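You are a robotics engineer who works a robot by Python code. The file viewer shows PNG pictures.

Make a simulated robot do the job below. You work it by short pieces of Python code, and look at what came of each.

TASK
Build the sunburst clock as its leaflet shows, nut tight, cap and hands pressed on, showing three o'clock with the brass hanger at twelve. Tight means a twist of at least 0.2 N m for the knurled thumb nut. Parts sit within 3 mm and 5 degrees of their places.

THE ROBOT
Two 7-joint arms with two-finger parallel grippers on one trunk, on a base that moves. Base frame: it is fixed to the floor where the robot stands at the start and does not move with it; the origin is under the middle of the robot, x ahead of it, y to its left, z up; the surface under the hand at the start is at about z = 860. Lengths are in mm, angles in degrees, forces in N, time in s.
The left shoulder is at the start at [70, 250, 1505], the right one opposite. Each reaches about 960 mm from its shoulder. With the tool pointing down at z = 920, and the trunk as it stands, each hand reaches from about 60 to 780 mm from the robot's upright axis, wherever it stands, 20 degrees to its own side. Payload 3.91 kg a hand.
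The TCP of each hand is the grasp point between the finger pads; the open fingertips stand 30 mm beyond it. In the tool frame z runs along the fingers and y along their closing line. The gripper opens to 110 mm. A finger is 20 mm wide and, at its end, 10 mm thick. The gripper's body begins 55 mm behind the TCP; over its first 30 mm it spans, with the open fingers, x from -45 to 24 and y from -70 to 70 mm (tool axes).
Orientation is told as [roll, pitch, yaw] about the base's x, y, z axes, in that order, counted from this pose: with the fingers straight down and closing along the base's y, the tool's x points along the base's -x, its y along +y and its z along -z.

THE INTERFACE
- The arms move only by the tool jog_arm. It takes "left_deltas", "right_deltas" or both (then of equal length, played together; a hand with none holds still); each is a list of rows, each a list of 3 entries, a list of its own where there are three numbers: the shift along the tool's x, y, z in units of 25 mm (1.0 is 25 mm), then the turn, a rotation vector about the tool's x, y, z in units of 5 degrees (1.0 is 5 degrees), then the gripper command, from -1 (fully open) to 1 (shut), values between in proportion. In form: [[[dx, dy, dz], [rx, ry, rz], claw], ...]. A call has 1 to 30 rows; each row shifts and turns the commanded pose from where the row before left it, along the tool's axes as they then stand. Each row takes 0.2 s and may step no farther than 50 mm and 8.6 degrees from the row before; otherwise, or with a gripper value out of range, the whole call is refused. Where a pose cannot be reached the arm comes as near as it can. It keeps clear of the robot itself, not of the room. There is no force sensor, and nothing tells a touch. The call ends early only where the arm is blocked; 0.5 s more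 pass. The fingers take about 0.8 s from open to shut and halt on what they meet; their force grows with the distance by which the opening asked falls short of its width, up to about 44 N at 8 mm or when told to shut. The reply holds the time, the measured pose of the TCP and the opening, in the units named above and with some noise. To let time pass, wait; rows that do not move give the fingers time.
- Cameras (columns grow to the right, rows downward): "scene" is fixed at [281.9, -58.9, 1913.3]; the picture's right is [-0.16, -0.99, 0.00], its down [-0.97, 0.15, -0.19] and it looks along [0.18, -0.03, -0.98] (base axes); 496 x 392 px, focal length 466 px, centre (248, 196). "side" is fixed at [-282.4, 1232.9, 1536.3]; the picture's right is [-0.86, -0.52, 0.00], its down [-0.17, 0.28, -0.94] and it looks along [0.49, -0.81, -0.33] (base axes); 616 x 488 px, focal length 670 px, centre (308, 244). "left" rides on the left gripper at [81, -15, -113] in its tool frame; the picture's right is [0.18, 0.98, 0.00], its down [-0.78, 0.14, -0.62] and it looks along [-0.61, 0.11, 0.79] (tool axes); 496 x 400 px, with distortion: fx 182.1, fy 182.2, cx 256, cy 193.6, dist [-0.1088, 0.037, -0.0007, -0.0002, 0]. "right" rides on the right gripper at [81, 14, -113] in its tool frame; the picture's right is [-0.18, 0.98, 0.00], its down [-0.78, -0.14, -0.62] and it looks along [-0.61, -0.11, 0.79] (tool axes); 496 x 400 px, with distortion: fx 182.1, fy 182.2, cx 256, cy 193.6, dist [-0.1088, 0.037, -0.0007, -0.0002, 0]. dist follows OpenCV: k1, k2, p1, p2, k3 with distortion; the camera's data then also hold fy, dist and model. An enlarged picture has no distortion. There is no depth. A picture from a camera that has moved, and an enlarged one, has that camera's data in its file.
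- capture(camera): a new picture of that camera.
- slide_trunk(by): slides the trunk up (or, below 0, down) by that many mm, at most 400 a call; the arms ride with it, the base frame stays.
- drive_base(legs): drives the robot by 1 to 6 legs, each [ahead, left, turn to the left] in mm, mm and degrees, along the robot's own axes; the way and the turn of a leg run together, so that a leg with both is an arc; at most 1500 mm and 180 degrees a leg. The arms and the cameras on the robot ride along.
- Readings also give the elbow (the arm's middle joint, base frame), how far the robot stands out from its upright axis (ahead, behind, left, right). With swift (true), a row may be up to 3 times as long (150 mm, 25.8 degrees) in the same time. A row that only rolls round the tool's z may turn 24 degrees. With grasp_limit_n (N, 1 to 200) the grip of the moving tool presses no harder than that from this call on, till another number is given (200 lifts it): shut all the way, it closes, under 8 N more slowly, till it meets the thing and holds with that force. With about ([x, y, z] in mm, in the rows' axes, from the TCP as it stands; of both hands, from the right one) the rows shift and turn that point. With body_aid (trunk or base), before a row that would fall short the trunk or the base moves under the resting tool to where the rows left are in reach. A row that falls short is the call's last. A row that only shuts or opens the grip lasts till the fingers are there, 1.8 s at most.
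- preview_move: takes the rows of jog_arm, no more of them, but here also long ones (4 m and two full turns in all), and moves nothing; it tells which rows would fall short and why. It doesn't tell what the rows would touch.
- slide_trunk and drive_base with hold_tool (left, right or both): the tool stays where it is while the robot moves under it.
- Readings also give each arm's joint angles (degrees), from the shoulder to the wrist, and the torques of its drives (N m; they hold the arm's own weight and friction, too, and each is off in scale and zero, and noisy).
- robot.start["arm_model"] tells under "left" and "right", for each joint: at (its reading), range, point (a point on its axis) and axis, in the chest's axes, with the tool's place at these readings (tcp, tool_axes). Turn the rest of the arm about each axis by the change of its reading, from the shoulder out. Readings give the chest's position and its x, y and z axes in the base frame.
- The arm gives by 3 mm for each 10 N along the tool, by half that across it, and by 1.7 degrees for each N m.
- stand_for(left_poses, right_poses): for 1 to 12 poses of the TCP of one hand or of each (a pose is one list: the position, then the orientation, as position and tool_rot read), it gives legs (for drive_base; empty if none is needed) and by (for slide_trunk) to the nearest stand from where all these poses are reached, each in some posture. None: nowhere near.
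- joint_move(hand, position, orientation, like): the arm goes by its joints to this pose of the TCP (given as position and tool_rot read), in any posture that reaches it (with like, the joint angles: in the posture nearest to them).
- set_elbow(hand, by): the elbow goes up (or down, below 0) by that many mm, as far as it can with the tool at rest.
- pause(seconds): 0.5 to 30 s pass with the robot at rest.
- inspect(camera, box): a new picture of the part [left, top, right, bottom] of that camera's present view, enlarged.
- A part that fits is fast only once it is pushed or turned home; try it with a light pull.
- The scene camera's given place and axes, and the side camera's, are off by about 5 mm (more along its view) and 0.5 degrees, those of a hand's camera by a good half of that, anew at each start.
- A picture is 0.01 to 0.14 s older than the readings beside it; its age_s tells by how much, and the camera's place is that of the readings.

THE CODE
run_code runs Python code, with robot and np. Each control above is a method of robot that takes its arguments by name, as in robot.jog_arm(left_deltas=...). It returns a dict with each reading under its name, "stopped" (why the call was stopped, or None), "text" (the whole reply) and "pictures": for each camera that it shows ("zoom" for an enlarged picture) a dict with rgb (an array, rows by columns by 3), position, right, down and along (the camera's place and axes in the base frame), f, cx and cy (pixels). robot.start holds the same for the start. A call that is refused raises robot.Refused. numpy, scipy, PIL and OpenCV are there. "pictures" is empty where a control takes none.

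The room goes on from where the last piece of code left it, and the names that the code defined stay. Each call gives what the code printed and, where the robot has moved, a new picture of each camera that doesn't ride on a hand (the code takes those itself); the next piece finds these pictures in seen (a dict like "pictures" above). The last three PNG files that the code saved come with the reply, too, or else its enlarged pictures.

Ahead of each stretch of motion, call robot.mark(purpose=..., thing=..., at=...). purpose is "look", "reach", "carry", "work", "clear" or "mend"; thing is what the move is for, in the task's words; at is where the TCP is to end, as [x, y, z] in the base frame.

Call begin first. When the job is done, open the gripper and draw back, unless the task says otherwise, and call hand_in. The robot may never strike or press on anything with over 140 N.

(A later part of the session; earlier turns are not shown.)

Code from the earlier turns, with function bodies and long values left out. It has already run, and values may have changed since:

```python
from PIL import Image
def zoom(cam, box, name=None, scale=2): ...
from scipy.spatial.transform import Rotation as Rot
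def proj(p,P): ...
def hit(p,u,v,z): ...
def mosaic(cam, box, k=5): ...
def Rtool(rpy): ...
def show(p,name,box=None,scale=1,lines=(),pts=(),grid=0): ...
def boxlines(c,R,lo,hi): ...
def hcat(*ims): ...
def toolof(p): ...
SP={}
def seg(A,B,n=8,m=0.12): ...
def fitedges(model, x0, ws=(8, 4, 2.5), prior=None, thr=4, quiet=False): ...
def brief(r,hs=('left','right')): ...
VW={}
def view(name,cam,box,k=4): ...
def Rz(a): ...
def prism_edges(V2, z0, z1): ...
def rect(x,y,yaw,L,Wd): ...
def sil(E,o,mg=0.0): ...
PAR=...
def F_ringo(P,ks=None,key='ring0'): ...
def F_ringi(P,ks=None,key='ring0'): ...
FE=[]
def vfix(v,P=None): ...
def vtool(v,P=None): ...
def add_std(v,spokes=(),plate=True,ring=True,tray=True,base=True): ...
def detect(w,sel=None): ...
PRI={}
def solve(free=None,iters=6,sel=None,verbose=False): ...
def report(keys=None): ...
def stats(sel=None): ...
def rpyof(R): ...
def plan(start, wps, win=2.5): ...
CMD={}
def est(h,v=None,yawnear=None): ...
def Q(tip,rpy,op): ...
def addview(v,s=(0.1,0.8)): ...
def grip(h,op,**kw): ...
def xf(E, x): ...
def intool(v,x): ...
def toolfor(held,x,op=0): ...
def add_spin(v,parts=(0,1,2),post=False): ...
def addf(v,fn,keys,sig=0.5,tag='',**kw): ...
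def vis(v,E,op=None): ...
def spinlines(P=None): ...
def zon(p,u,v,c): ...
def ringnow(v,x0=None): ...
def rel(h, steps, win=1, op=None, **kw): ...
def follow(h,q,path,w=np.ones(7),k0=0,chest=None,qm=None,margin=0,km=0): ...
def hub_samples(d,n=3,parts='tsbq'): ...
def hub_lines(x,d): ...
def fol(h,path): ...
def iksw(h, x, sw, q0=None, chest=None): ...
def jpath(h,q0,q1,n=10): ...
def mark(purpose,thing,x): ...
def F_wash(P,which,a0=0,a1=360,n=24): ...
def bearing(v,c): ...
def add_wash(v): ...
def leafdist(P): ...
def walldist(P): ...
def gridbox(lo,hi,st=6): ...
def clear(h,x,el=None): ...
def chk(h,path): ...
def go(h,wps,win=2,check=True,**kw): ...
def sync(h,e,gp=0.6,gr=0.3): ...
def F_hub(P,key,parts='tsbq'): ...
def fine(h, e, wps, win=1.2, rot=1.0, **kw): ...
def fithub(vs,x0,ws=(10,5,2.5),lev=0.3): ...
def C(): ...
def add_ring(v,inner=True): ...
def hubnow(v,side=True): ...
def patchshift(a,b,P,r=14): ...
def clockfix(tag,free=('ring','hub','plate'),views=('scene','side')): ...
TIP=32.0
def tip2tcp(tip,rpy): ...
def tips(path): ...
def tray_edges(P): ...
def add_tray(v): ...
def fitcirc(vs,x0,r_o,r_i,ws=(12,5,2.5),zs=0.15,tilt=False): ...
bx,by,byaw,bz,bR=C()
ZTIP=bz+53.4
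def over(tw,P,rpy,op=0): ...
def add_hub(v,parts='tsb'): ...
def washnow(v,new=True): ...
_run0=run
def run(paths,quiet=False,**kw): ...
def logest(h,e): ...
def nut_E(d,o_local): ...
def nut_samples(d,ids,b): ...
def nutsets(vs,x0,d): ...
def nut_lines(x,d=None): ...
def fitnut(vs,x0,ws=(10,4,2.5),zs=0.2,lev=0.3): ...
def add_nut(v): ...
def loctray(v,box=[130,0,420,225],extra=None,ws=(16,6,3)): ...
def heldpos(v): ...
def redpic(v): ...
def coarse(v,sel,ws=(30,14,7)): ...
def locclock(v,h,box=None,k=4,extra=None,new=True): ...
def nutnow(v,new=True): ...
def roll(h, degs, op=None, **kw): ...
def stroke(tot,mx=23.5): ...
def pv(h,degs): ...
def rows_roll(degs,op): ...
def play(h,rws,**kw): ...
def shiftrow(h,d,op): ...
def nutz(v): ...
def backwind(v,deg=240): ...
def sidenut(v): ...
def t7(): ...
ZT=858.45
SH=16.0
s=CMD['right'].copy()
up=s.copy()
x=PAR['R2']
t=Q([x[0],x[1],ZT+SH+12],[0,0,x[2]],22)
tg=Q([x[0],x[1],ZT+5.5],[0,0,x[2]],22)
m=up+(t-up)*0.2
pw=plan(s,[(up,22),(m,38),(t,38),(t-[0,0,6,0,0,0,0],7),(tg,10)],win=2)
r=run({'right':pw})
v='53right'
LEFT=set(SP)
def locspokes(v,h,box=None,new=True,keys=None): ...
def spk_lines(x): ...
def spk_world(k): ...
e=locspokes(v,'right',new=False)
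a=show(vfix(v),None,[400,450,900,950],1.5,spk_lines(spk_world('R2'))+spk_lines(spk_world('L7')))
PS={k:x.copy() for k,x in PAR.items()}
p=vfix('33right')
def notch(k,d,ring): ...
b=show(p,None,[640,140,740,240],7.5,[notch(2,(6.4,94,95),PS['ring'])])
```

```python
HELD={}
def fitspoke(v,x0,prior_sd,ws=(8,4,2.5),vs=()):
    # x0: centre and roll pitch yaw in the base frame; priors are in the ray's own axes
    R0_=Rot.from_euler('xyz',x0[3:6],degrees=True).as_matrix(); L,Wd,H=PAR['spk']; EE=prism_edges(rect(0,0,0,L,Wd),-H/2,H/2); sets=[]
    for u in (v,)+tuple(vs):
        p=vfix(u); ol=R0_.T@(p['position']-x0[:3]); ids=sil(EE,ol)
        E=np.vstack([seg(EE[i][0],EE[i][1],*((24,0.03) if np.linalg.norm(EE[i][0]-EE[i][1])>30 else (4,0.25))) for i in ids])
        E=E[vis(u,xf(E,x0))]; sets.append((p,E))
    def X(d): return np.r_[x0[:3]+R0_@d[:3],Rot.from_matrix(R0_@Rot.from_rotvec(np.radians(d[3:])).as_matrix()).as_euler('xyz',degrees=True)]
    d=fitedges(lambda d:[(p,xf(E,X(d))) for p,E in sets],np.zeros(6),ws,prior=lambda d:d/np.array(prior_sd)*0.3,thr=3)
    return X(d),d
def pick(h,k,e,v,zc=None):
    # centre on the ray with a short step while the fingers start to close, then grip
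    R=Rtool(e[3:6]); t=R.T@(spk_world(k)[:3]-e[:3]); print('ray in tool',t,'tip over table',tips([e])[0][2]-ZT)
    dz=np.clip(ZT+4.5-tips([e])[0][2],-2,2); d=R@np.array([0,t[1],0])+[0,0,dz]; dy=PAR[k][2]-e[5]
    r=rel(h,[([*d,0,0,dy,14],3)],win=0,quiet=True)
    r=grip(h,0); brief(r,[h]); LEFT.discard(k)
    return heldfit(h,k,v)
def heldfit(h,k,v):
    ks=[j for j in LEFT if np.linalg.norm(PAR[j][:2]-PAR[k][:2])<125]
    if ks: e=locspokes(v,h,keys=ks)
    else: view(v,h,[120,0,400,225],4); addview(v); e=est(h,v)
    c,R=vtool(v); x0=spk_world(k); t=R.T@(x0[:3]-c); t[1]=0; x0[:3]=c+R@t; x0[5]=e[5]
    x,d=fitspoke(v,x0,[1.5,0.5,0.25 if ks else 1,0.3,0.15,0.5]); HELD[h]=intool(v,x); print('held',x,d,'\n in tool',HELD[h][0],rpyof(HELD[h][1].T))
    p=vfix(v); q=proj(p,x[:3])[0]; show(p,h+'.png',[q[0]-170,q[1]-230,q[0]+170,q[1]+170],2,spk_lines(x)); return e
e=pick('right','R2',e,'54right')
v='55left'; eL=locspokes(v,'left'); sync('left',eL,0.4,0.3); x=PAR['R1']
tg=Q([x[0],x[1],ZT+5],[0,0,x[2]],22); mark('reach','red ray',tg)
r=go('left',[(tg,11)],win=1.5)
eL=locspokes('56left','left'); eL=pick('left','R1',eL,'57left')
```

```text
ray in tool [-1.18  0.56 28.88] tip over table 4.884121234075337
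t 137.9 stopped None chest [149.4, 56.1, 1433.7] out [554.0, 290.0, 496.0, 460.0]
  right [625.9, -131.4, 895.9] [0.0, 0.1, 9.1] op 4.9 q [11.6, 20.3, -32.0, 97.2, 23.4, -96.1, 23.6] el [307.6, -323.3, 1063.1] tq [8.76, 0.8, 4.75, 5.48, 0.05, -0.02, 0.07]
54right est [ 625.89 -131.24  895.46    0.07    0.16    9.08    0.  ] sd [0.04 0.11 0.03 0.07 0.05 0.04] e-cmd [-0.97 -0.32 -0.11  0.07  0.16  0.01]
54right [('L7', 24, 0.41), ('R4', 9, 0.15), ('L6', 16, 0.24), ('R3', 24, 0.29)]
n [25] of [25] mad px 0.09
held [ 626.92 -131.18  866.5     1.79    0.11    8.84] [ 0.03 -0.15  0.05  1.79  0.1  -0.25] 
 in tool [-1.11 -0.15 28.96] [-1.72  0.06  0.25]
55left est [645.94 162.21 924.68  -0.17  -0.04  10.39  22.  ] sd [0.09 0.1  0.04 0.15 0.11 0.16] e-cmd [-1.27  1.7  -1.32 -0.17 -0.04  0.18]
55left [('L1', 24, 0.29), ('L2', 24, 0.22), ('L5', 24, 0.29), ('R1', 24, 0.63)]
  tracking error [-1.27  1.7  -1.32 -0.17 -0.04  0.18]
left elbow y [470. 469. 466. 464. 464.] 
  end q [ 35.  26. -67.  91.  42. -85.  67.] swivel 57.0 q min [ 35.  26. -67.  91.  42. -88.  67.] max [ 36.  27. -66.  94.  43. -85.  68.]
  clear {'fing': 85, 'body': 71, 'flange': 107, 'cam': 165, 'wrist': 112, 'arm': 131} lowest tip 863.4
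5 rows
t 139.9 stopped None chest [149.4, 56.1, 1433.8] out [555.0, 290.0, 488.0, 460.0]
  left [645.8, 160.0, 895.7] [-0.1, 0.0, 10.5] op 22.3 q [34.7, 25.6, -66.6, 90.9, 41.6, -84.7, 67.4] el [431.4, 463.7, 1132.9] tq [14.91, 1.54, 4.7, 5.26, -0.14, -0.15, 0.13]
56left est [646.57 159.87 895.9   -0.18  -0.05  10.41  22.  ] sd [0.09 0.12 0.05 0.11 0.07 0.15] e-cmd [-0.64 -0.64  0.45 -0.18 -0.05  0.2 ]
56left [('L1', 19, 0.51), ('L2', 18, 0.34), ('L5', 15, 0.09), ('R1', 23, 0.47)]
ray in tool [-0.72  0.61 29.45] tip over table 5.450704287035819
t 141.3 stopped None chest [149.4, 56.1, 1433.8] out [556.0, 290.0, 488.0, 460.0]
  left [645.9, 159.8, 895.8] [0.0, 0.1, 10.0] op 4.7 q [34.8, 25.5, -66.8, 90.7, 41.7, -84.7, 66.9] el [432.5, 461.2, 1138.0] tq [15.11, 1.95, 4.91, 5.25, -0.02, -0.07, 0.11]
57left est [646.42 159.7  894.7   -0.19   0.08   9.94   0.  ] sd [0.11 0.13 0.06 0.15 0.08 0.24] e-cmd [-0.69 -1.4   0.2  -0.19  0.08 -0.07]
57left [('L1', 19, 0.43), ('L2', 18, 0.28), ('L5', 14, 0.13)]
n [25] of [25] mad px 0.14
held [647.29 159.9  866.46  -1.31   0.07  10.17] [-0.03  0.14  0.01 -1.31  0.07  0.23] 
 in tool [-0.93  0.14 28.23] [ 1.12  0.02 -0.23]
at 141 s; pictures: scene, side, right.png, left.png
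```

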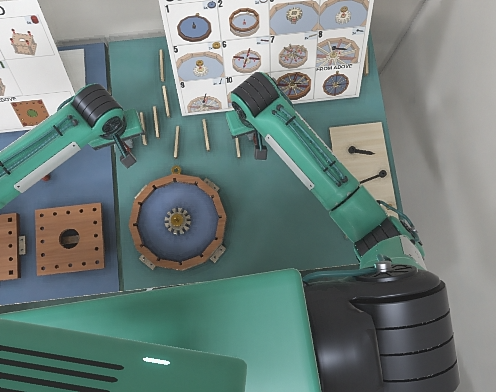

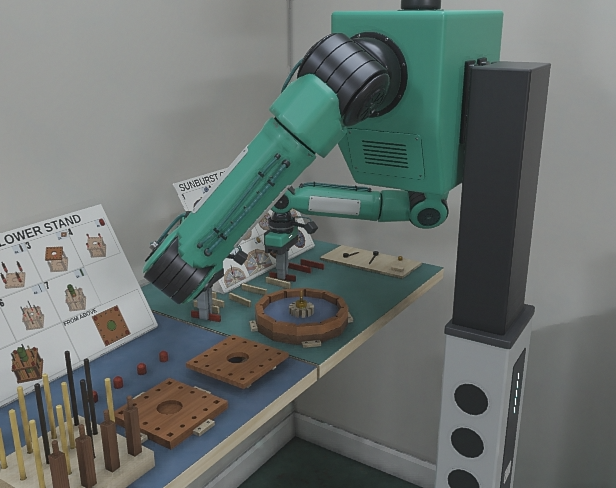

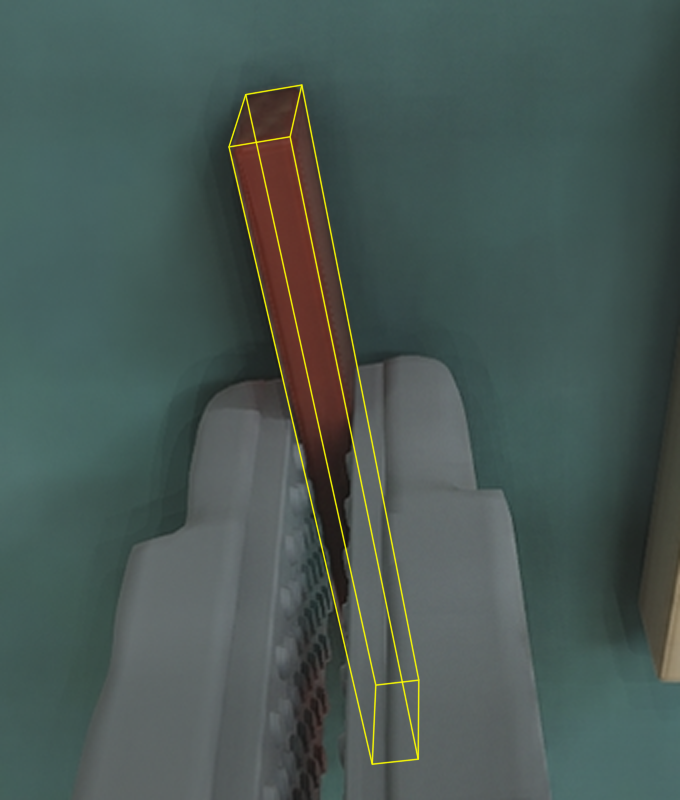

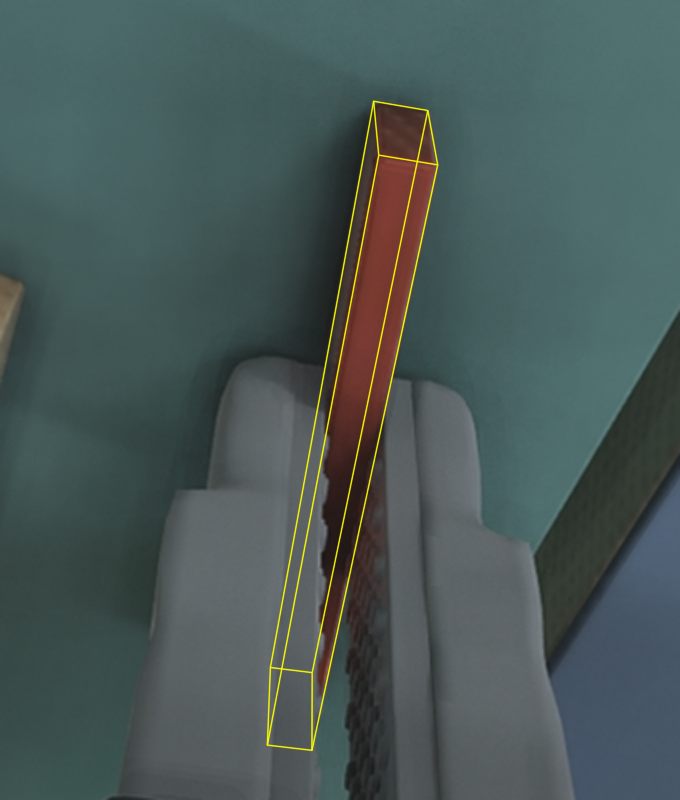

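```python
def rbox_ids(dims,ol):
    L,Wd,H,b=dims; return sil(prism_edges(rect(0,0,0,L-2*b,Wd-2*b),-H/2+b,H/2-b),ol)
def rbox(dims,ol,ids,nl=16):
    L,Wd,H,b=dims; EE=prism_edges(rect(0,0,0,L-2*b,Wd-2*b),-H/2+b,H/2-b); out=[]
    for i in ids:
        A,B,n1,n2=EE[i]; E=seg(A,B,*((nl,0.03) if np.linalg.norm(A-B)>30 else (4,0.15)))
        n=np.cross(E[:,3:],ol-E[:,:3]); n/=np.linalg.norm(n,axis=1)[:,None]; n*=np.sign(n@(n1+n2))[:,None]; E[:,:3]+=b*n; out.append(E)
    return np.vstack(out)
def local(p,x): return Rot.from_euler('xyz',x[3:6],degrees=True).as_matrix().T@(p['position']-x[:3])
PAR['sd']=np.array([75,5.8,16,0.5]); PAR['zt'][:]=ZT
def F_spk(P,k,ids,o):
    x=np.r_[P[k][:2],P['zt'][0]+P['sd'][2]/2,0,0,P[k][2]]; return xf(rbox(P['sd'],local({'position':o},x),ids,10),x)
def add_spokes(v,ks):
    o=vfix(v)['position']
    for k in ks:
        ids=rbox_ids(PAR['sd'],local({'position':o},spk_world(k))); addf(v,lambda P,k=k,ids=ids:F_spk(P,k,ids,o),[k,'sd','zt'],sig=0.6,tag=k)
use={'0scene':[k for k in SP if k!='L8'],'0side':['R1','L1','L5','L6','L7','R3','R4'],'1left':['R1','L1','L2','L5','L6','L7','R2'],'1right':['R4','R3','R2','L7','L6'],'10left':['L1','L2','L3'],'53right':['R2','R3','R4','L7','L6'],'55left':['R1','L1','L2','L3','L5'],'56left':['R1','L1','L2','L5']}
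FE[:]=[f for f in FE if f['v'] not in use]
for u,ks in use.items():
    add_spokes(u,ks)
    if 'd'+u in PAR: addview(u)
for u in('1left','1right'): PRI['d'+u]=(PAR['d'+u].copy(),np.repeat([0.03,0.1],3))
free=['sd','zt']+[k for k in SP if k!='L8']+['d'+u for u in use if 'd'+u in PAR]
for w_ in(3,2): detect(w_,lambda f:f['v'] in use); solve(free,4,sel=lambda f:f['v'] in use)
report(['sd','zt']+[k for k in SP]); stats(lambda f:f['v'] in use)
```

```text
sd [74.96  5.88 15.77  0.89]  sd [0.04 0.02 0.06 0.06]
zt [858.47]  sd [0.04]
R1 [647.13 160.45  10.2 ]  sd [0.05 0.03 0.04]
L1 [679.88 118.32  -0.76]  sd [0.05 0.03 0.04]
L2 [690.12  86.57  -0.41]  sd [0.05 0.03 0.04]
L3 [737.41  57.63   1.44]  sd [0.06 0.04 0.07]
L4 [830.18  56.93  -4.44]  sd [0.11 0.06 0.13]
L5 [635.05  45.8  -11.78]  sd [0.04 0.03 0.04]
L6 [641.83 -23.26   0.08]  sd [0.05 0.04 0.06]
L7 [614.94 -91.5   -1.72]  sd [0.04 0.03 0.06]
R2 [ 627.04 -131.5     8.79]  sd [0.04 0.03 0.05]
R3 [ 623.99 -208.77   -2.26]  sd [0.05 0.04 0.06]
R4 [ 607.33 -250.46   -1.08]  sd [0.05 0.04 0.08]
L8 [ 768.97 -426.89  -10.22]  sd None
0scene [('R1', 36, 0.23), ('L1', 33, 0.2), ('L2', 34, 0.13), ('L3', 34, 0.15), ('L4', 35, 0.09), ('L5', 35, 0.15), ('L6', 36, 0.21), ('L7', 36, 0.29), ('R2', 36, 0.13), ('R3', 36, 0.11), ('R4', 36, 0.12)]
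0side [('R1', 36, 0.23), ('L1', 36, 0.17), ('L5', 36, 0.18), ('L6', 36, 0.28), ('L7', 36, 0.21), ('R3', 36, 0.2), ('R4', 36, 0.16)]
1left [('R1', 36, 0.24), ('L1', 36, 0.1), ('L2', 36, 0.06), ('L5', 36, 0.14), ('L6', 36, 0.12), ('L7', 36, 0.16), ('R2', 36, 0.11)]
1right [('R4', 36, 0.43), ('R3', 36, 0.21), ('R2', 35, 0.12), ('L7', 31, 0.16), ('L6', 36, 0.34)]
10left [('L1', 16, 0.17), ('L2', 24, 0.1), ('L3', 36, 0.15)]
53right [('R2', 36, 0.31), ('R3', 36, 0.26), ('R4', 16, 0.07), ('L7', 26, 0.27), ('L6', 24, 0.13)]
55left [('R1', 36, 0.19), ('L1', 36, 0.09), ('L2', 36, 0.11), ('L3', 21, 0.25), ('L5', 36, 0.23)]
56left [('R1', 36, 0.25), ('L1', 26, 0.1), ('L2', 25, 0.21), ('L5', 23, 0.18)]
at 141 s; pictures: none, as the robot has not moved
```

```python
def spk_lines(x): return boxlines(x[:3],Rot.from_euler('xyz',x[3:6],degrees=True).as_matrix(),-PAR['sd'][:3]/2,PAR['sd'][:3]/2)
def locspokes(v,h,box=None,new=True,keys=None):
    if new: view(v,h,box or [120,0,400,225],4)
    FE[:]=[f for f in FE if f['v']!=v]; PAR.pop('d'+v,None); addview(v); PRI['d'+v]=(PRI['d'+v][0],np.repeat([0.15,1.2],3))
    c=toolof(VW[v])[0]; ks=keys or [k for k in LEFT if np.linalg.norm(PAR[k][:2]-c[:2])<125]
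    add_spokes(v,ks); coarse(v,lambda f:True,ws=(14,8))
    for w in(5,2.5): detect(w,lambda f:f['v']==v); solve(['d'+v],4)
    e=est(h,v); print(v,'est',e,'sd',solve.sd['d'+v],'e-cmd',(e-CMD[h])[:6]); stats(lambda f:f['v']==v); logest(h,e); return e
def fitspoke(v,x0,prior_sd,ws=(8,4,2.5),vs=(),quiet=False):
    R0_=Rot.from_euler('xyz',x0[3:6],degrees=True).as_matrix(); sets=[]
    for u in (v,)+tuple(vs):
        p=vfix(u); ol=local(p,x0); E=rbox(PAR['sd'],ol,rbox_ids(PAR['sd'],ol),30); E=E[vis(u,xf(E,x0))]; sets.append((p,E))
    def X(d): return np.r_[x0[:3]+R0_@d[:3],Rot.from_matrix(R0_@Rot.from_rotvec(np.radians(d[3:])).as_matrix()).as_euler('xyz',degrees=True)]
    d=fitedges(lambda d:[(p,xf(E,X(d))) for p,E in sets],np.zeros(6),ws,prior=lambda d:d/np.array(prior_sd)*0.3,thr=3,quiet=quiet)
    return X(d),d
def heldfit(h,k,v,new=True):
    ks=[j for j in LEFT if np.linalg.norm(PAR[j][:2]-PAR[k][:2])<125]
    if ks: e=locspokes(v,h,keys=ks,new=new)
    else:
        if new: view(v,h,[120,0,400,225],4)
        addview(v); e=est(h,v)
    c,R=vtool(v); x0=spk_world(k); t=R.T@(x0[:3]-c); t[1]=0; x0[:3]=c+R@t; x0[5]=e[5]; x0[3]=e[3]
    x,d=fitspoke(v,x0,[1.5,0.3,0.25 if ks else 0.6,0.1,0.15,0.3]); HELD[h]=intool(v,x); print('held',x,d,'\n in tool',HELD[h][0],rpyof(HELD[h][1].T))
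    p=vfix(v); q=proj(p,x[:3])[0]; show(p,h+'.png',[q[0]-170,q[1]-230,q[0]+170,q[1]+170],2,spk_lines(x)); return e
eR=heldfit('right','R2','54right',False); eL=heldfit('left','R1','57left',False)
def slot(k,yawnear,P=None):
    P=P or PAR; hb,rg=P['hub'],P['ring']; ah=np.radians(hb[3]-30*k); ar=np.radians(rg[2]-30*k); uh=np.array([np.cos(ah),np.sin(ah)]); ur=np.array([np.cos(ar),np.sin(ar)])
    A=hb[:2]+23.5*uh; B=rg[:2]+92*ur; u=(B-A)/np.linalg.norm(B-A)
    c=A+u*(((hb[:2]+18.98*uh-A)@u+(rg[:2]+94.85*ur-A)@u)/2); y=np.degrees(np.arctan2(u[1],u[0])); y+=180*round((yawnear-y)/180)
    return c,y,u
ZP=885.05; ZR=901.0
def spoketarget(h,k,yawnear,zb):
    c,y,u=slot(k,yawnear); t=toolfor(HELD[h],np.array([c[0],c[1],zb+8,0,0,y])); t[5]+=360*round((yawnear-t[5])/360); return t
def carry(h,k,yawnear,thing,lift=25,via=(),zb=6,**kw):
    t=spoketarget(h,k,yawnear,ZR+zb); s=CMD[h].copy(); up=s.copy(); up[2]+=lift; ov=t.copy(); ov[2]+=10
    mark('carry',thing,t-[0,0,16+zb,0,0,0,0]); return [(up,18)]+list(via)+[(ov,38),(t,7)]
def spokepath(h,path):
    t,Rh=HELD[h]; out=[]
    for x in path:
        R=Rtool(x[3:6]); out.append([x[:3]+R@(t+Rh@np.array([s_*37.5,0,-8])) for s_ in(-1,0,1)])
    return np.array(out)
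def obst(h,path,skip=()):
    # least height of the ray's bottom or the fingertips over what lies under them
    dense=np.vstack([np.linspace(a,b,5) for a,b in zip(path[:-1],path[1:])]); worst={}
    for x in dense:
        R=Rtool(x[3:6]); o=max(x[6],6)/2; Pp=[gridbox([-10,o,TIP],[10,o+10,TIP],5)@R.T+x[:3],gridbox([-10,-o-10,TIP],[10,-o,TIP],5)@R.T+x[:3]]
        if x[6]==0 and h in HELD: t,Rh=HELD[h]; Pp.append((gridbox([-37.5,0,-8],[37.5,0,-8],4)@Rh.T+t)@R.T+x[:3])
        Pp=np.vstack(Pp); r_=np.linalg.norm(Pp[:,:2]-C()[:2],axis=1)
        for nm,m,z in[('spindle',r_<12,ZTIP),('nut',r_<20,912),('ring',r_<112,ZR),('hanger',r_<137,876)]+[(j,(np.abs((Pp[:,:2]-PAR[j][:2])@Rz(PAR[j][2])[:2,:2])<[42,8]).all(1),ZT+16) for j in LEFT if j not in skip]:
            if m.any(): worst[nm]=min(worst.get(nm,99),round(float((Pp[m,2]-z).min()),1))
    print('  over',worst)
w_=carry('left',0,-3,'red ray',lift=40); pl=plan(CMD['left'],w_,2); chk('left',pl); obst('left',pl)
```

```text
54right est [ 625.96 -131.18  895.38    0.01    0.2     9.04    0.  ] sd [0.03 0.07 0.02 0.04 0.04 0.03] e-cmd [-0.9  -0.27 -0.19  0.01  0.2  -0.03]
54right [('L7', 36, 0.3), ('R4', 15, 0.09), ('L6', 22, 0.07), ('R3', 36, 0.28)]
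n [29] of [29] mad px 0.08
held [ 626.96 -131.1   866.58    0.92    0.07    8.96] [-0.02 -0.07  0.13  0.91  0.07 -0.09] 
 in tool [-1.1  -0.07 28.79] [-0.91  0.13  0.08]
57left est [646.48 159.62 894.66  -0.1    0.12   9.95   0.  ] sd [0.08 0.11 0.04 0.11 0.05 0.16] e-cmd [-0.62 -1.48  0.16 -0.1   0.12 -0.06]
57left [('L1', 26, 0.12), ('L2', 24, 0.19), ('L5', 22, 0.11)]
n [29] of [29] mad px 0.16
held [647.31 159.86 866.58  -0.29   0.08  10.22] [ 0.08  0.14  0.13 -0.18  0.08  0.26] 
 in tool [-0.92  0.14 28.08] [ 0.18  0.05 -0.26]
left elbow y [463. 466. 468. 467. 461. 452. 440. 428. 421. 420. 420.] 
  end q [ 32.  19. -77. 109.  36. -97.  76.] swivel 47.0 q min [ 32.  19. -77.  91.  36. -97.  67.] max [ 36.  26. -66. 109.  43. -85.  76.]
  clear {'fing': 92, 'body': 72, 'flange': 108, 'cam': 166, 'wrist': 113, 'arm': 132} lowest tip 862.5
  over {'hanger': 28.2, 'ring': 6.0, 'nut': -5.0}
at 141 s; pictures: right.png, left.png
```

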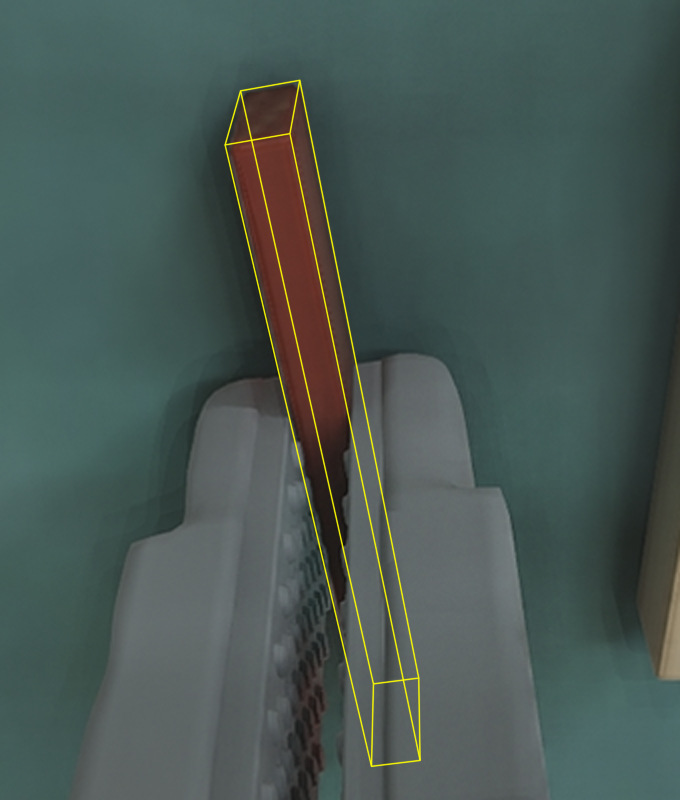

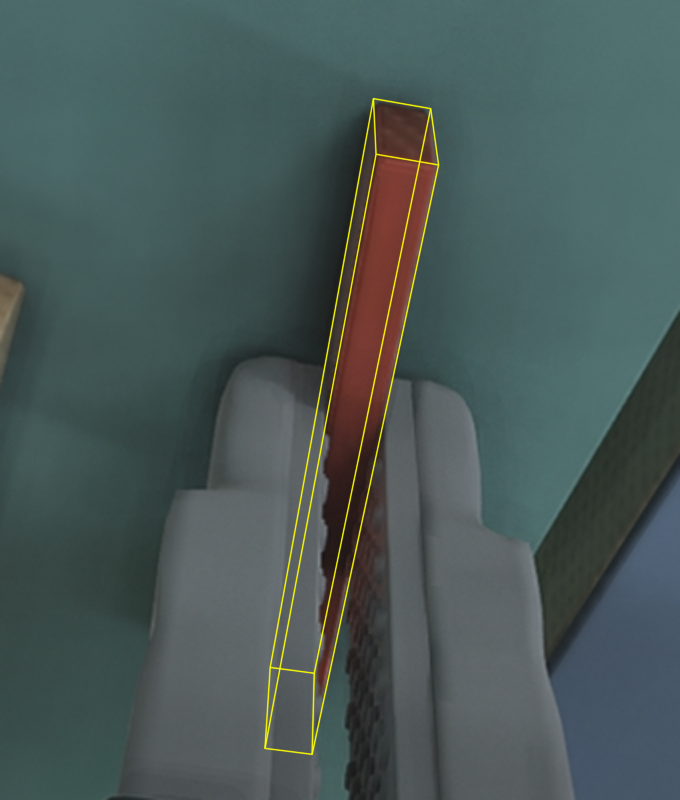

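```python
import inspect as I_
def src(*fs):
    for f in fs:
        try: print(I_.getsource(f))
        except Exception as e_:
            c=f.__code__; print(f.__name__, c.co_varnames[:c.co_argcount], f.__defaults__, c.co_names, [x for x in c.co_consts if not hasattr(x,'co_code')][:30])
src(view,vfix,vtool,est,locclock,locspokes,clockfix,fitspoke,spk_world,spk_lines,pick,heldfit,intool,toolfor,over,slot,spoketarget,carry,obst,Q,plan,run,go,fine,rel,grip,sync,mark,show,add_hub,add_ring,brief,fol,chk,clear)
print(CMD,HELD)
from PIL import Image
Image.fromarray(np.zeros((8,8,3),np.uint8)).save('n.png')
```

```text
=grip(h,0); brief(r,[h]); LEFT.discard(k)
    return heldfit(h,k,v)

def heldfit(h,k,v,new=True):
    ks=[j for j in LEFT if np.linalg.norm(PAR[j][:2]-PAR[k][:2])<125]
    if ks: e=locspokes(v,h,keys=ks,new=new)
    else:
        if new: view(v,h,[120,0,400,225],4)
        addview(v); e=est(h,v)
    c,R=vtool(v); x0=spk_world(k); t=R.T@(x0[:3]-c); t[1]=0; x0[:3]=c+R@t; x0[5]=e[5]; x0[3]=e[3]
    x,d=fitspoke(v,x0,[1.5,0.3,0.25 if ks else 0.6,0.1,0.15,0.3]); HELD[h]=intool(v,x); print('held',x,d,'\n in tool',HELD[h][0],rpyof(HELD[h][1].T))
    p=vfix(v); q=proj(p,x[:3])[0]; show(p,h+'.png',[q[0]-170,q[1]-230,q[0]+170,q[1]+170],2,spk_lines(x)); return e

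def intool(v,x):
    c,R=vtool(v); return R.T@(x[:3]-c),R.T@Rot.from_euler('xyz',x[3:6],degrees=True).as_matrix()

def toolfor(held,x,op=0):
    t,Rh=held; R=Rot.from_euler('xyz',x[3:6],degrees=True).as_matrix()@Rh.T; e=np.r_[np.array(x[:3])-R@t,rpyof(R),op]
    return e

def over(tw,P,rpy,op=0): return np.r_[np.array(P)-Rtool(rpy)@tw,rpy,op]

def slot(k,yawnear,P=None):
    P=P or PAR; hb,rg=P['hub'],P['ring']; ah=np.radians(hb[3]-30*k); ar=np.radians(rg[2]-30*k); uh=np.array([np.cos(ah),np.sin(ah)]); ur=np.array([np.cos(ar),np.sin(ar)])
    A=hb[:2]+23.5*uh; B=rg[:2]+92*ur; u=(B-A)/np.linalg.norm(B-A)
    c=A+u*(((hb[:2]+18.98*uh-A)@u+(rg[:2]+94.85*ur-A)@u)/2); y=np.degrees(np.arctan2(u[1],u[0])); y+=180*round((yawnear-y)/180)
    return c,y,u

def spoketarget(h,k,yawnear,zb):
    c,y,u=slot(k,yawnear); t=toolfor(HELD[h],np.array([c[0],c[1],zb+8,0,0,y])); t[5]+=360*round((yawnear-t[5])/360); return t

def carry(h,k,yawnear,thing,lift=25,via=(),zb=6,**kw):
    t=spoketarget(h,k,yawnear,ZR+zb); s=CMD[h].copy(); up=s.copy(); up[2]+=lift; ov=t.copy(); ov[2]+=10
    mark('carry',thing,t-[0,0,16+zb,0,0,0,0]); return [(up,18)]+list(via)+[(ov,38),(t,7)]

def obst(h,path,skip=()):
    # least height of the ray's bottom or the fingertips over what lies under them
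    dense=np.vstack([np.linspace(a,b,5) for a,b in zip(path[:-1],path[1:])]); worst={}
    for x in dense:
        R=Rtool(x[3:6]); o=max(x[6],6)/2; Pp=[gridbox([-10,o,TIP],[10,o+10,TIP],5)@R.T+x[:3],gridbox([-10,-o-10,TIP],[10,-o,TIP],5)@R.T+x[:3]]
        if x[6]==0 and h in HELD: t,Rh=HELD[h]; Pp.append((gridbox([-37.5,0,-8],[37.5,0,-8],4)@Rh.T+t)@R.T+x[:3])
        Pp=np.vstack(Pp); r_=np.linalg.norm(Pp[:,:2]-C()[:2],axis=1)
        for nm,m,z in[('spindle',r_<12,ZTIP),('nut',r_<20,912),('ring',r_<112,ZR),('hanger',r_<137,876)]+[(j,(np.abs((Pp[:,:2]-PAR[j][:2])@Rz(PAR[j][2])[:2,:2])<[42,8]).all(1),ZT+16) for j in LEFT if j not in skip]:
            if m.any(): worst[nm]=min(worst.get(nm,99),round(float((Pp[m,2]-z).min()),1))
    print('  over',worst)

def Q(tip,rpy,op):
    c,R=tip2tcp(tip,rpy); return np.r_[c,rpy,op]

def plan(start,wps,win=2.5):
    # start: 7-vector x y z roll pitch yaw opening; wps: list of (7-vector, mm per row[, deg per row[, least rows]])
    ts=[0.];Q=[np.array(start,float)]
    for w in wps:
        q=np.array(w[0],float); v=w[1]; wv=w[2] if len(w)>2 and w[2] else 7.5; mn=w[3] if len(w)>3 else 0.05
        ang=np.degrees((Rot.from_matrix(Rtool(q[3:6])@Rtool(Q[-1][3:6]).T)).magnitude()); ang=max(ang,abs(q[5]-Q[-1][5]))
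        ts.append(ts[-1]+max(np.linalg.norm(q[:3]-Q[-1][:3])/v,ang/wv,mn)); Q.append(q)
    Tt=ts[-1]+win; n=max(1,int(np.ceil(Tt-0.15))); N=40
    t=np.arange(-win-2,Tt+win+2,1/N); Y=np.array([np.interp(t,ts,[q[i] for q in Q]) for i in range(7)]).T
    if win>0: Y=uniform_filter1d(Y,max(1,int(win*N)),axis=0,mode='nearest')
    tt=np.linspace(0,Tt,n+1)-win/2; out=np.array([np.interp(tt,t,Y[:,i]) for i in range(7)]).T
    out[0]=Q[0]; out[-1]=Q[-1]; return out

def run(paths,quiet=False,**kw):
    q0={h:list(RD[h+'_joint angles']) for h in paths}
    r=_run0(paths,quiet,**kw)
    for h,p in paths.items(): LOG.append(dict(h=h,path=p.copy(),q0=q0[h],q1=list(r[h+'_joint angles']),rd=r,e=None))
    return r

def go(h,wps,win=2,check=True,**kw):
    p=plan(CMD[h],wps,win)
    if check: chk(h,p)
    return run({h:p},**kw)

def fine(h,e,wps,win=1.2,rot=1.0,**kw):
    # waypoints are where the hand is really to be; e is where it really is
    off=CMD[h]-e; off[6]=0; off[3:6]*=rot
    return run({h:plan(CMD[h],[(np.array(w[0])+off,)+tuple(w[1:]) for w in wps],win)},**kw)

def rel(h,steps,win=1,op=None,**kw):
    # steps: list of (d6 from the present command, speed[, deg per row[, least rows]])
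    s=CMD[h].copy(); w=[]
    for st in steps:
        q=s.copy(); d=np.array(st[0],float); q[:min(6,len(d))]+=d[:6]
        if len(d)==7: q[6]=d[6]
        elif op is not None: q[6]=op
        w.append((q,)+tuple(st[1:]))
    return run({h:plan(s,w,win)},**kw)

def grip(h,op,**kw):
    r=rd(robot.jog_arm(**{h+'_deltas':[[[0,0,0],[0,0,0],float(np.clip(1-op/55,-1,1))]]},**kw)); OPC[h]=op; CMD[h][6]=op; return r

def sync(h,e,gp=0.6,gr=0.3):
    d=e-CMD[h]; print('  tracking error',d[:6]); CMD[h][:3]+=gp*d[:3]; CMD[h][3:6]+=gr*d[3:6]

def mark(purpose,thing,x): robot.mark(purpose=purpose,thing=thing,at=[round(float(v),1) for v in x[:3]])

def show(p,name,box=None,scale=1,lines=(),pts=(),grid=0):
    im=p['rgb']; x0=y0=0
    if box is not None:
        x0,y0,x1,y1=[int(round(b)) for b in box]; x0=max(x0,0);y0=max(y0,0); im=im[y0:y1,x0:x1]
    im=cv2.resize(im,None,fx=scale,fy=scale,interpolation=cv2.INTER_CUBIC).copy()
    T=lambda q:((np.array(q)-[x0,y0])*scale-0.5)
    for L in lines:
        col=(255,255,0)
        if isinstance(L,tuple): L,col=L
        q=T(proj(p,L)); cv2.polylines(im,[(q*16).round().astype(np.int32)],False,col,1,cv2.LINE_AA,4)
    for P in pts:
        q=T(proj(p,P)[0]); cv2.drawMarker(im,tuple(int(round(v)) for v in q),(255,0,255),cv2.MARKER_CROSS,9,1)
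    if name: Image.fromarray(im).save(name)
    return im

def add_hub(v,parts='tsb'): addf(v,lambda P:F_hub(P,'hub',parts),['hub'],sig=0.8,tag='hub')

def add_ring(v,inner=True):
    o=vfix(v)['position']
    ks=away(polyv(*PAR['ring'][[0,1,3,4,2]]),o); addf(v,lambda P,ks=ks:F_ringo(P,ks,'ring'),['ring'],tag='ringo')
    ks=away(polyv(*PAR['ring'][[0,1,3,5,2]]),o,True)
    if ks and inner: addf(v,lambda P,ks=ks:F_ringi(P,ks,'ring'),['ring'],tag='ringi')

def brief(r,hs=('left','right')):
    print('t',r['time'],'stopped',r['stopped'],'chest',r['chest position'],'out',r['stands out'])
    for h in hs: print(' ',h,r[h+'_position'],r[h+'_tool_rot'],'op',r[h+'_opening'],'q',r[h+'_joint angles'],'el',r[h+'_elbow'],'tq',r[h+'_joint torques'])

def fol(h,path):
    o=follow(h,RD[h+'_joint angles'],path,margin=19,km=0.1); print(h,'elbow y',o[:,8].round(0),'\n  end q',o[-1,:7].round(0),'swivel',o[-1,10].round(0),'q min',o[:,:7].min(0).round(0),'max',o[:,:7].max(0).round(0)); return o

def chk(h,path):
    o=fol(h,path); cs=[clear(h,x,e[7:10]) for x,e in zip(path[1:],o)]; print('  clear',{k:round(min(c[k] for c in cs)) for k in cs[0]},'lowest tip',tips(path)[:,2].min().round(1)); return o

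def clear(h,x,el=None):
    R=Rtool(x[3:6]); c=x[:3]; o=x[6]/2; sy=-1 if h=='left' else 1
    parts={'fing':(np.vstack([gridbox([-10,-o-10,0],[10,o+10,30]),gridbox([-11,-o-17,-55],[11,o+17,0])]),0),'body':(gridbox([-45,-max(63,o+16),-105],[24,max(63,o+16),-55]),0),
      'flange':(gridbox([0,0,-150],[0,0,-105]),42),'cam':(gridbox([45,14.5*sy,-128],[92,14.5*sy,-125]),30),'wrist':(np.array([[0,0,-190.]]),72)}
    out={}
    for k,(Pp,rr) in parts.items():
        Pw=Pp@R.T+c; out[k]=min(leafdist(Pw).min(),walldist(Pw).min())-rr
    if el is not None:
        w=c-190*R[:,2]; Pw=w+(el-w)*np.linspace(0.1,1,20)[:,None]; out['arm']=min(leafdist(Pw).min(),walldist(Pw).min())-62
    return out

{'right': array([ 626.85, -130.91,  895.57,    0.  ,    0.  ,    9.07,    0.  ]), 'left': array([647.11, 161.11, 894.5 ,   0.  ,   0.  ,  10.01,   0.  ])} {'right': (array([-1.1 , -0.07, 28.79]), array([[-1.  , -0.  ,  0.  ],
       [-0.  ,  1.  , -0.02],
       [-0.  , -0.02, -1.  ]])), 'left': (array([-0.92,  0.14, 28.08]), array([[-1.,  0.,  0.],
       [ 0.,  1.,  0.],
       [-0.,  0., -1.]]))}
at 141 s; pictures: n.png
```

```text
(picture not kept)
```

```python
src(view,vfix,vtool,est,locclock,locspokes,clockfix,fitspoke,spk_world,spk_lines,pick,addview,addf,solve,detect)
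Image.fromarray(np.zeros((8,8,3),np.uint8)).save('n.png')
```

```text
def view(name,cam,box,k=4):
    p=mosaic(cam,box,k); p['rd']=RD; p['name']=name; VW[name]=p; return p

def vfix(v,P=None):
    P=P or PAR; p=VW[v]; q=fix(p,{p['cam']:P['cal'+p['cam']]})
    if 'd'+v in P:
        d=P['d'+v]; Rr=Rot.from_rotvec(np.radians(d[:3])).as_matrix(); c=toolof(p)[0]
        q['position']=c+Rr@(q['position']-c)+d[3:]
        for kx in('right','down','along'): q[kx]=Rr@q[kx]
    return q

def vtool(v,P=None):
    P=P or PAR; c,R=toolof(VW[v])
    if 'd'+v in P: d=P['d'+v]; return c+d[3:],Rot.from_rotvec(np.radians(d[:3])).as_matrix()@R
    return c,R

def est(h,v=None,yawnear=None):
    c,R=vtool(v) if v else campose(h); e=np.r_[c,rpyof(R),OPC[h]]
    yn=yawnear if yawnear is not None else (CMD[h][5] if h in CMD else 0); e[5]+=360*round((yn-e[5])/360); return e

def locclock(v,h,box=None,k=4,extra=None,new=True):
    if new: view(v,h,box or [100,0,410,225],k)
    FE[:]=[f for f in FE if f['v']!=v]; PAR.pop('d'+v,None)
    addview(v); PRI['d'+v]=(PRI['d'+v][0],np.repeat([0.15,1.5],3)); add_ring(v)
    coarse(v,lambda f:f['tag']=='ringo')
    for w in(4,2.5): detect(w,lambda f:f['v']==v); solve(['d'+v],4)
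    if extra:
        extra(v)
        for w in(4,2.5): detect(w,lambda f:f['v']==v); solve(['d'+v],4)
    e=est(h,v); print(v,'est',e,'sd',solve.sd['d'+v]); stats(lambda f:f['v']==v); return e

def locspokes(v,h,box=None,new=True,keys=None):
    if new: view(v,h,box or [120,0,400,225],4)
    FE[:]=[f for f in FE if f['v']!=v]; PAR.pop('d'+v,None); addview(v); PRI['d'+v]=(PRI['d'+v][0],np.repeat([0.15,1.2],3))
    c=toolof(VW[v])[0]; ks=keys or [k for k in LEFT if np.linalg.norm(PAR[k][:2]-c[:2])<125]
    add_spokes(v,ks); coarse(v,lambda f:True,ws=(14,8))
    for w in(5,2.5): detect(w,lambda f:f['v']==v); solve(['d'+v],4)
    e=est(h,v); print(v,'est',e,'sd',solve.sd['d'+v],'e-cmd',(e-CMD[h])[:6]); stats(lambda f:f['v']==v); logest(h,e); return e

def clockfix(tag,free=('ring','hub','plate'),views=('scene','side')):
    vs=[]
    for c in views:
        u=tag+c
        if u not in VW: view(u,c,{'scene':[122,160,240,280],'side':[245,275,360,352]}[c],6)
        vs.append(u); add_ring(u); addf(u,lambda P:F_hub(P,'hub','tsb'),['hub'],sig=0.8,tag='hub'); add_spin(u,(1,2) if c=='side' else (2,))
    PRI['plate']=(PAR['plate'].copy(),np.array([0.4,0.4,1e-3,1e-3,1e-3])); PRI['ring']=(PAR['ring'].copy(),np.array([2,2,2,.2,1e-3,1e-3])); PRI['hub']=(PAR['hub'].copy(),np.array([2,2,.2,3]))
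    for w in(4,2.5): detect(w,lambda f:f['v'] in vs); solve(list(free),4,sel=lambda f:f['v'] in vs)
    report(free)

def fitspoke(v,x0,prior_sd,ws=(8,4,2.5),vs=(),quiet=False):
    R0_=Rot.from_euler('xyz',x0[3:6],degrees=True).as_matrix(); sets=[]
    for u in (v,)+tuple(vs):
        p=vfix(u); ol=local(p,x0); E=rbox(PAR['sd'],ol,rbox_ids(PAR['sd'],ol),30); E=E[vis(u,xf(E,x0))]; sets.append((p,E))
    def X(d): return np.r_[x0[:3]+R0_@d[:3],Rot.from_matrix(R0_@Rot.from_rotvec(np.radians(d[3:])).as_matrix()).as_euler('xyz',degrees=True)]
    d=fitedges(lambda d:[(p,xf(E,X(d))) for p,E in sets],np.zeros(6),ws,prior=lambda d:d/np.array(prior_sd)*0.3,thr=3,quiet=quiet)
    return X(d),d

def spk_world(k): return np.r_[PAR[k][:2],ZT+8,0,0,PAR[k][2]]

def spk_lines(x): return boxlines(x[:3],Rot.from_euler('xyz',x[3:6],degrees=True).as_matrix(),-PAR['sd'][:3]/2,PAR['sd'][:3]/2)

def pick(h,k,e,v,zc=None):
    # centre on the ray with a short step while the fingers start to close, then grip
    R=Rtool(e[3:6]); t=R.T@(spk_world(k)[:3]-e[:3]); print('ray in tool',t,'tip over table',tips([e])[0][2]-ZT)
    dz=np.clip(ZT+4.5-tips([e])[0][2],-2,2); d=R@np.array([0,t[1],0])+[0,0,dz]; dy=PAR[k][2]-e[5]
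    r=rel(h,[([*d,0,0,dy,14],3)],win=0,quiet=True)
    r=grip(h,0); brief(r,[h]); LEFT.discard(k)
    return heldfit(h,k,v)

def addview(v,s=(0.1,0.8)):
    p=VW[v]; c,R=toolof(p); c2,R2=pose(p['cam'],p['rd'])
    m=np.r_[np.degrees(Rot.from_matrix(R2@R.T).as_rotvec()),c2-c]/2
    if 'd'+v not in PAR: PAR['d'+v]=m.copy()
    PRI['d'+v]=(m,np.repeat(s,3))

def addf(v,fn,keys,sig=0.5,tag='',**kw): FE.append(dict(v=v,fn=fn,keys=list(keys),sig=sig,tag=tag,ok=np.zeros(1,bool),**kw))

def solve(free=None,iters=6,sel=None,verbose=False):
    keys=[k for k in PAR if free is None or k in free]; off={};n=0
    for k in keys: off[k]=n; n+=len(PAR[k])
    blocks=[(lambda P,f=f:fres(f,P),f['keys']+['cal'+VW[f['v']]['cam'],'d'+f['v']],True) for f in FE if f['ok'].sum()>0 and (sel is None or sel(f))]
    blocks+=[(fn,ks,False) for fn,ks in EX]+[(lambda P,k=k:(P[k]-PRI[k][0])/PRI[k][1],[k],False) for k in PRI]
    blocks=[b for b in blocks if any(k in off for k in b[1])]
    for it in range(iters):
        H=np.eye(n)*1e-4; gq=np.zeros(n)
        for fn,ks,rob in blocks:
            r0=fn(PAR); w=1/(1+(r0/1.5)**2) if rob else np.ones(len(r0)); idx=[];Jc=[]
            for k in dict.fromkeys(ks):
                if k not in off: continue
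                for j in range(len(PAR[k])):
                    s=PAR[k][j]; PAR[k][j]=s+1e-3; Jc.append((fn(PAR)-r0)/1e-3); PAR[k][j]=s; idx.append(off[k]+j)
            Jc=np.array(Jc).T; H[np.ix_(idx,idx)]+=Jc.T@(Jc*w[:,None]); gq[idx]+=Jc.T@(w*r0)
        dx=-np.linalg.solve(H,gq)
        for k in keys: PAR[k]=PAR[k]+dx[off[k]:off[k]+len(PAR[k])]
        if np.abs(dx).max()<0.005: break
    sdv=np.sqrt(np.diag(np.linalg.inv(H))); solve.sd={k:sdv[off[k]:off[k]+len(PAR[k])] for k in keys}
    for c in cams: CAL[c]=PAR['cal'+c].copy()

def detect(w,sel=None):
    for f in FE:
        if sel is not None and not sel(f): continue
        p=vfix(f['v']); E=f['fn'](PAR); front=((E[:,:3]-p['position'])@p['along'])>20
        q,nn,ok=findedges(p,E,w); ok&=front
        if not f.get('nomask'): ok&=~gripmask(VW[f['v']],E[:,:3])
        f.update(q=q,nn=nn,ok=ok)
at 141 s; pictures: n.png
```

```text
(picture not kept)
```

```python
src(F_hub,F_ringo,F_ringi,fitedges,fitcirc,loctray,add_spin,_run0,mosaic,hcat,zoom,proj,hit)
print({k:np.round(v,2) for k,v in PAR.items() if not k.startswith('v')and k not in VW})
Image.fromarray(np.zeros((8,8,3),np.uint8)).save('n.png')
```

```text
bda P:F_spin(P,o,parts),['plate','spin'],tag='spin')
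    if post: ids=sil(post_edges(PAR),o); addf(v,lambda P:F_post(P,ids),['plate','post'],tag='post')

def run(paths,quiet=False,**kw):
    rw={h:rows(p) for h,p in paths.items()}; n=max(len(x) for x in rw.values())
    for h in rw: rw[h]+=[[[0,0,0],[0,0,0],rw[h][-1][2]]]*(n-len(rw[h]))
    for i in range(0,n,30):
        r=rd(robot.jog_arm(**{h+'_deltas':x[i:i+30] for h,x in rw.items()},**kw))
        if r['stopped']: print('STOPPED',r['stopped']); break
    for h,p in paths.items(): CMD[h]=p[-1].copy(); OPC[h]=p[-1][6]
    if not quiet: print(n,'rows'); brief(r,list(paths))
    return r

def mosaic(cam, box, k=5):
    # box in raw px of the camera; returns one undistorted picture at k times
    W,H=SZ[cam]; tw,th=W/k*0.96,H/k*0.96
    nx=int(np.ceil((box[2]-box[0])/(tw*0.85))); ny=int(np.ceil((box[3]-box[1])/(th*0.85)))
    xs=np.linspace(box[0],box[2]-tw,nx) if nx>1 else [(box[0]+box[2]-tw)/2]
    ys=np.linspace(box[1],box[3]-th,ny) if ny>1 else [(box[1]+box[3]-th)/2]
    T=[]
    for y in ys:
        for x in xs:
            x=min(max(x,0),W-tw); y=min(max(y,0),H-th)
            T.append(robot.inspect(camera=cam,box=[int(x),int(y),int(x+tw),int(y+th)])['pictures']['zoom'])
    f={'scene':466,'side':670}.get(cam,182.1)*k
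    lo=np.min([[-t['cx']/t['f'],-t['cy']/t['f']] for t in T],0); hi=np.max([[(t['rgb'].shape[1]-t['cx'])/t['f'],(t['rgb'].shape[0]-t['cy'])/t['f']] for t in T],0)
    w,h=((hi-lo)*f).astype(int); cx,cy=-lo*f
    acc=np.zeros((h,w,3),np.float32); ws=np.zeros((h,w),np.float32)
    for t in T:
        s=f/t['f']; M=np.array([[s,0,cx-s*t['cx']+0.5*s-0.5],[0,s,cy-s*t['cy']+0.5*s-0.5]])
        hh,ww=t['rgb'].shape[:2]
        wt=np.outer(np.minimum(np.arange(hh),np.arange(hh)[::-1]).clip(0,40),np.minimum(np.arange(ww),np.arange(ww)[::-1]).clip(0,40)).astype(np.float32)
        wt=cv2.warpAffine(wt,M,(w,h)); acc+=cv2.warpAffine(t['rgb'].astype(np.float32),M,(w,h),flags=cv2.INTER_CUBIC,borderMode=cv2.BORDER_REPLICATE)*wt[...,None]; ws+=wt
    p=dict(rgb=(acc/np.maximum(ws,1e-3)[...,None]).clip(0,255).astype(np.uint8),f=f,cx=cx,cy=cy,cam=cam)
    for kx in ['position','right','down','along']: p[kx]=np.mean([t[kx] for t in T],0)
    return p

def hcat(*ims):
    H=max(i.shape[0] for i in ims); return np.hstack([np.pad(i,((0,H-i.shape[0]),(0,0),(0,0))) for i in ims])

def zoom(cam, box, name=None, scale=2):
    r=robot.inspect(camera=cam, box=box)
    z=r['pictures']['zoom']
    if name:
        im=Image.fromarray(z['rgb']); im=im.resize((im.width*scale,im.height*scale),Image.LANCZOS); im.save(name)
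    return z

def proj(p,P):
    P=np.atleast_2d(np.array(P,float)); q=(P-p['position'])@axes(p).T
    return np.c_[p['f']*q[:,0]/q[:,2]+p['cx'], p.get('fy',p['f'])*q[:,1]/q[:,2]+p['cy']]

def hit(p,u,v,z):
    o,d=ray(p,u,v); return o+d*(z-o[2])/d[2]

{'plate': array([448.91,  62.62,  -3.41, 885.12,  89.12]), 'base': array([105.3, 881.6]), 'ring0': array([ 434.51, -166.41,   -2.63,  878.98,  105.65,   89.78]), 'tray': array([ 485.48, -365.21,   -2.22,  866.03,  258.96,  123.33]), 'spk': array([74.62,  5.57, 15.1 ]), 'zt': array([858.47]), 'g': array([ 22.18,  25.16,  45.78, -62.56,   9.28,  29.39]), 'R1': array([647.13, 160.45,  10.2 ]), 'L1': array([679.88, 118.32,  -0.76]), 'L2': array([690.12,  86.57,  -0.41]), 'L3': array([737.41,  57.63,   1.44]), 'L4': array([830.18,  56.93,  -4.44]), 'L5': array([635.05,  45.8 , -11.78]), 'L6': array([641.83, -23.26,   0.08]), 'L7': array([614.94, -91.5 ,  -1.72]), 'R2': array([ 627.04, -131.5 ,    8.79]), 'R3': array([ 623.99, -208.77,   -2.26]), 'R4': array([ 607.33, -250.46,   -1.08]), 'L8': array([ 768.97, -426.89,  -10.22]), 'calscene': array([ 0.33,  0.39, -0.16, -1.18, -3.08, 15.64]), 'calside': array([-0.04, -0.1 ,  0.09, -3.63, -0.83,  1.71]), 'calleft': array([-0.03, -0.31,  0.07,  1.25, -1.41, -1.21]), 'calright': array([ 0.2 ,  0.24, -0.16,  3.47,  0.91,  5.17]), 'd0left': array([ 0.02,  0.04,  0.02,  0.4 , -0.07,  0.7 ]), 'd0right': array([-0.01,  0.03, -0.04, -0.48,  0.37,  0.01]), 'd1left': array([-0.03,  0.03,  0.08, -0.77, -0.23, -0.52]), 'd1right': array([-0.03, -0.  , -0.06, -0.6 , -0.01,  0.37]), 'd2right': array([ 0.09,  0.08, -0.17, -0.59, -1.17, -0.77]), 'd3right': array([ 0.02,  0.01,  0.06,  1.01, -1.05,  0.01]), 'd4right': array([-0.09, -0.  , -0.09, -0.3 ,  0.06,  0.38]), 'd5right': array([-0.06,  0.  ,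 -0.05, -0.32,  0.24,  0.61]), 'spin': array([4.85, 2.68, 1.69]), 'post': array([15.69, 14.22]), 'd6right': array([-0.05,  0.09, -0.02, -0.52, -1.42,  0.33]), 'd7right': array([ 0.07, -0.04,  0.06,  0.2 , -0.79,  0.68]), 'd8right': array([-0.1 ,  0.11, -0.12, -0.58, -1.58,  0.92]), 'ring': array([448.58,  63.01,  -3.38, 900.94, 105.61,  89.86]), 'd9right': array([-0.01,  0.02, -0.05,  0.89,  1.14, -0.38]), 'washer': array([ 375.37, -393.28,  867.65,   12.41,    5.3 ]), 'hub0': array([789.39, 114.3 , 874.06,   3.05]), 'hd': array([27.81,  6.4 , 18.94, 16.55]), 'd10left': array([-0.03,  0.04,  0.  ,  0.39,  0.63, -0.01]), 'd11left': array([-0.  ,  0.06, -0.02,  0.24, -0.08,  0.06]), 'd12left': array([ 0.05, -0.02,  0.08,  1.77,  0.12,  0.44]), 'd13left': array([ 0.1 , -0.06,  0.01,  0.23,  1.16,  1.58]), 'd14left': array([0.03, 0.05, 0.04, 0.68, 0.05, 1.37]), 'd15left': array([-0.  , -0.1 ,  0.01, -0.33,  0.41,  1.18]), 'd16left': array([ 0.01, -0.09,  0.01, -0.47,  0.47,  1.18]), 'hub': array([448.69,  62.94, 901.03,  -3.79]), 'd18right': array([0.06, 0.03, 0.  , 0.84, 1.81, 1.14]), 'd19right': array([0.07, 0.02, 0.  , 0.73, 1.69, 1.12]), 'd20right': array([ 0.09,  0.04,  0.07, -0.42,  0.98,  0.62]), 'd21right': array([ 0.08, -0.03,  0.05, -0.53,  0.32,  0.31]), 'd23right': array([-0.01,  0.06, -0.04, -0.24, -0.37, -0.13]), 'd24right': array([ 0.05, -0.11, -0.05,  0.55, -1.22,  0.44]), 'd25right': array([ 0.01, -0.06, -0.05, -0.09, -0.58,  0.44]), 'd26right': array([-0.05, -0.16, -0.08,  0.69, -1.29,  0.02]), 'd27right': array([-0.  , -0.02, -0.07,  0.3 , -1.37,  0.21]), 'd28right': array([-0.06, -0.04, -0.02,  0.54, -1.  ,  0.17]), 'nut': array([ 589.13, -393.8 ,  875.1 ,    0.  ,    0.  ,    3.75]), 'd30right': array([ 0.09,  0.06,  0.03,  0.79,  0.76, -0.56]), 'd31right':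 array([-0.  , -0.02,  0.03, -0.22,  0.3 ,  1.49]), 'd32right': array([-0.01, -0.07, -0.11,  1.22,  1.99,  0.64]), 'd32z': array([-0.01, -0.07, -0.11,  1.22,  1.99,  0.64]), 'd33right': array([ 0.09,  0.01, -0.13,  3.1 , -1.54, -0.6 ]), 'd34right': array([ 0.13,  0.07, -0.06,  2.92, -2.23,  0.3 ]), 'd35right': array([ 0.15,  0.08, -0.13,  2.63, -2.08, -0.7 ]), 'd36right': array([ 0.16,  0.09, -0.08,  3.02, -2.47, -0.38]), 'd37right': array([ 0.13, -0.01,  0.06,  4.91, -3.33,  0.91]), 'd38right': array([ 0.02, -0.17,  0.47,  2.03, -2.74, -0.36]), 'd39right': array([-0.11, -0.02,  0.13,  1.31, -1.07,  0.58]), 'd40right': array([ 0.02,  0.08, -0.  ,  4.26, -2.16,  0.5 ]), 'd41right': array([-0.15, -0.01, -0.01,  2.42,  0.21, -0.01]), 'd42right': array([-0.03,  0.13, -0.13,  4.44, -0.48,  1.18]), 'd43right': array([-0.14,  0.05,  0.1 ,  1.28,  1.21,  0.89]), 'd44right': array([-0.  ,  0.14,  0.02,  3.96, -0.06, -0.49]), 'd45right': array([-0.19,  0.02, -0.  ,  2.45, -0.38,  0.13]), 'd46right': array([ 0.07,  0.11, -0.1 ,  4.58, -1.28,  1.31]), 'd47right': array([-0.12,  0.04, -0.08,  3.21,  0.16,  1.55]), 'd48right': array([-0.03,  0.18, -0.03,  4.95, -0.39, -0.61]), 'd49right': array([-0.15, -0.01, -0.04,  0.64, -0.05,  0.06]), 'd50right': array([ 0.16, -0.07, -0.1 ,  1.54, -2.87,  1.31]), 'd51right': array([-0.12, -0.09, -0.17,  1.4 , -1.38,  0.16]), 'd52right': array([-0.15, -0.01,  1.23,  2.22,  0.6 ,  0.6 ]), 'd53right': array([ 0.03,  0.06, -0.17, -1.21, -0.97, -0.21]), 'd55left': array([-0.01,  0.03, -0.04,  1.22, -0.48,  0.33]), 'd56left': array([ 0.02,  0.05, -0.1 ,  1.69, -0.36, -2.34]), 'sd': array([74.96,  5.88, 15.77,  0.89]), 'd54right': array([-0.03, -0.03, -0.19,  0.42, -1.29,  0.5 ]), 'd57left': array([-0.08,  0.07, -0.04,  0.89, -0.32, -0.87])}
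at 141 s; pictures: n.png
```

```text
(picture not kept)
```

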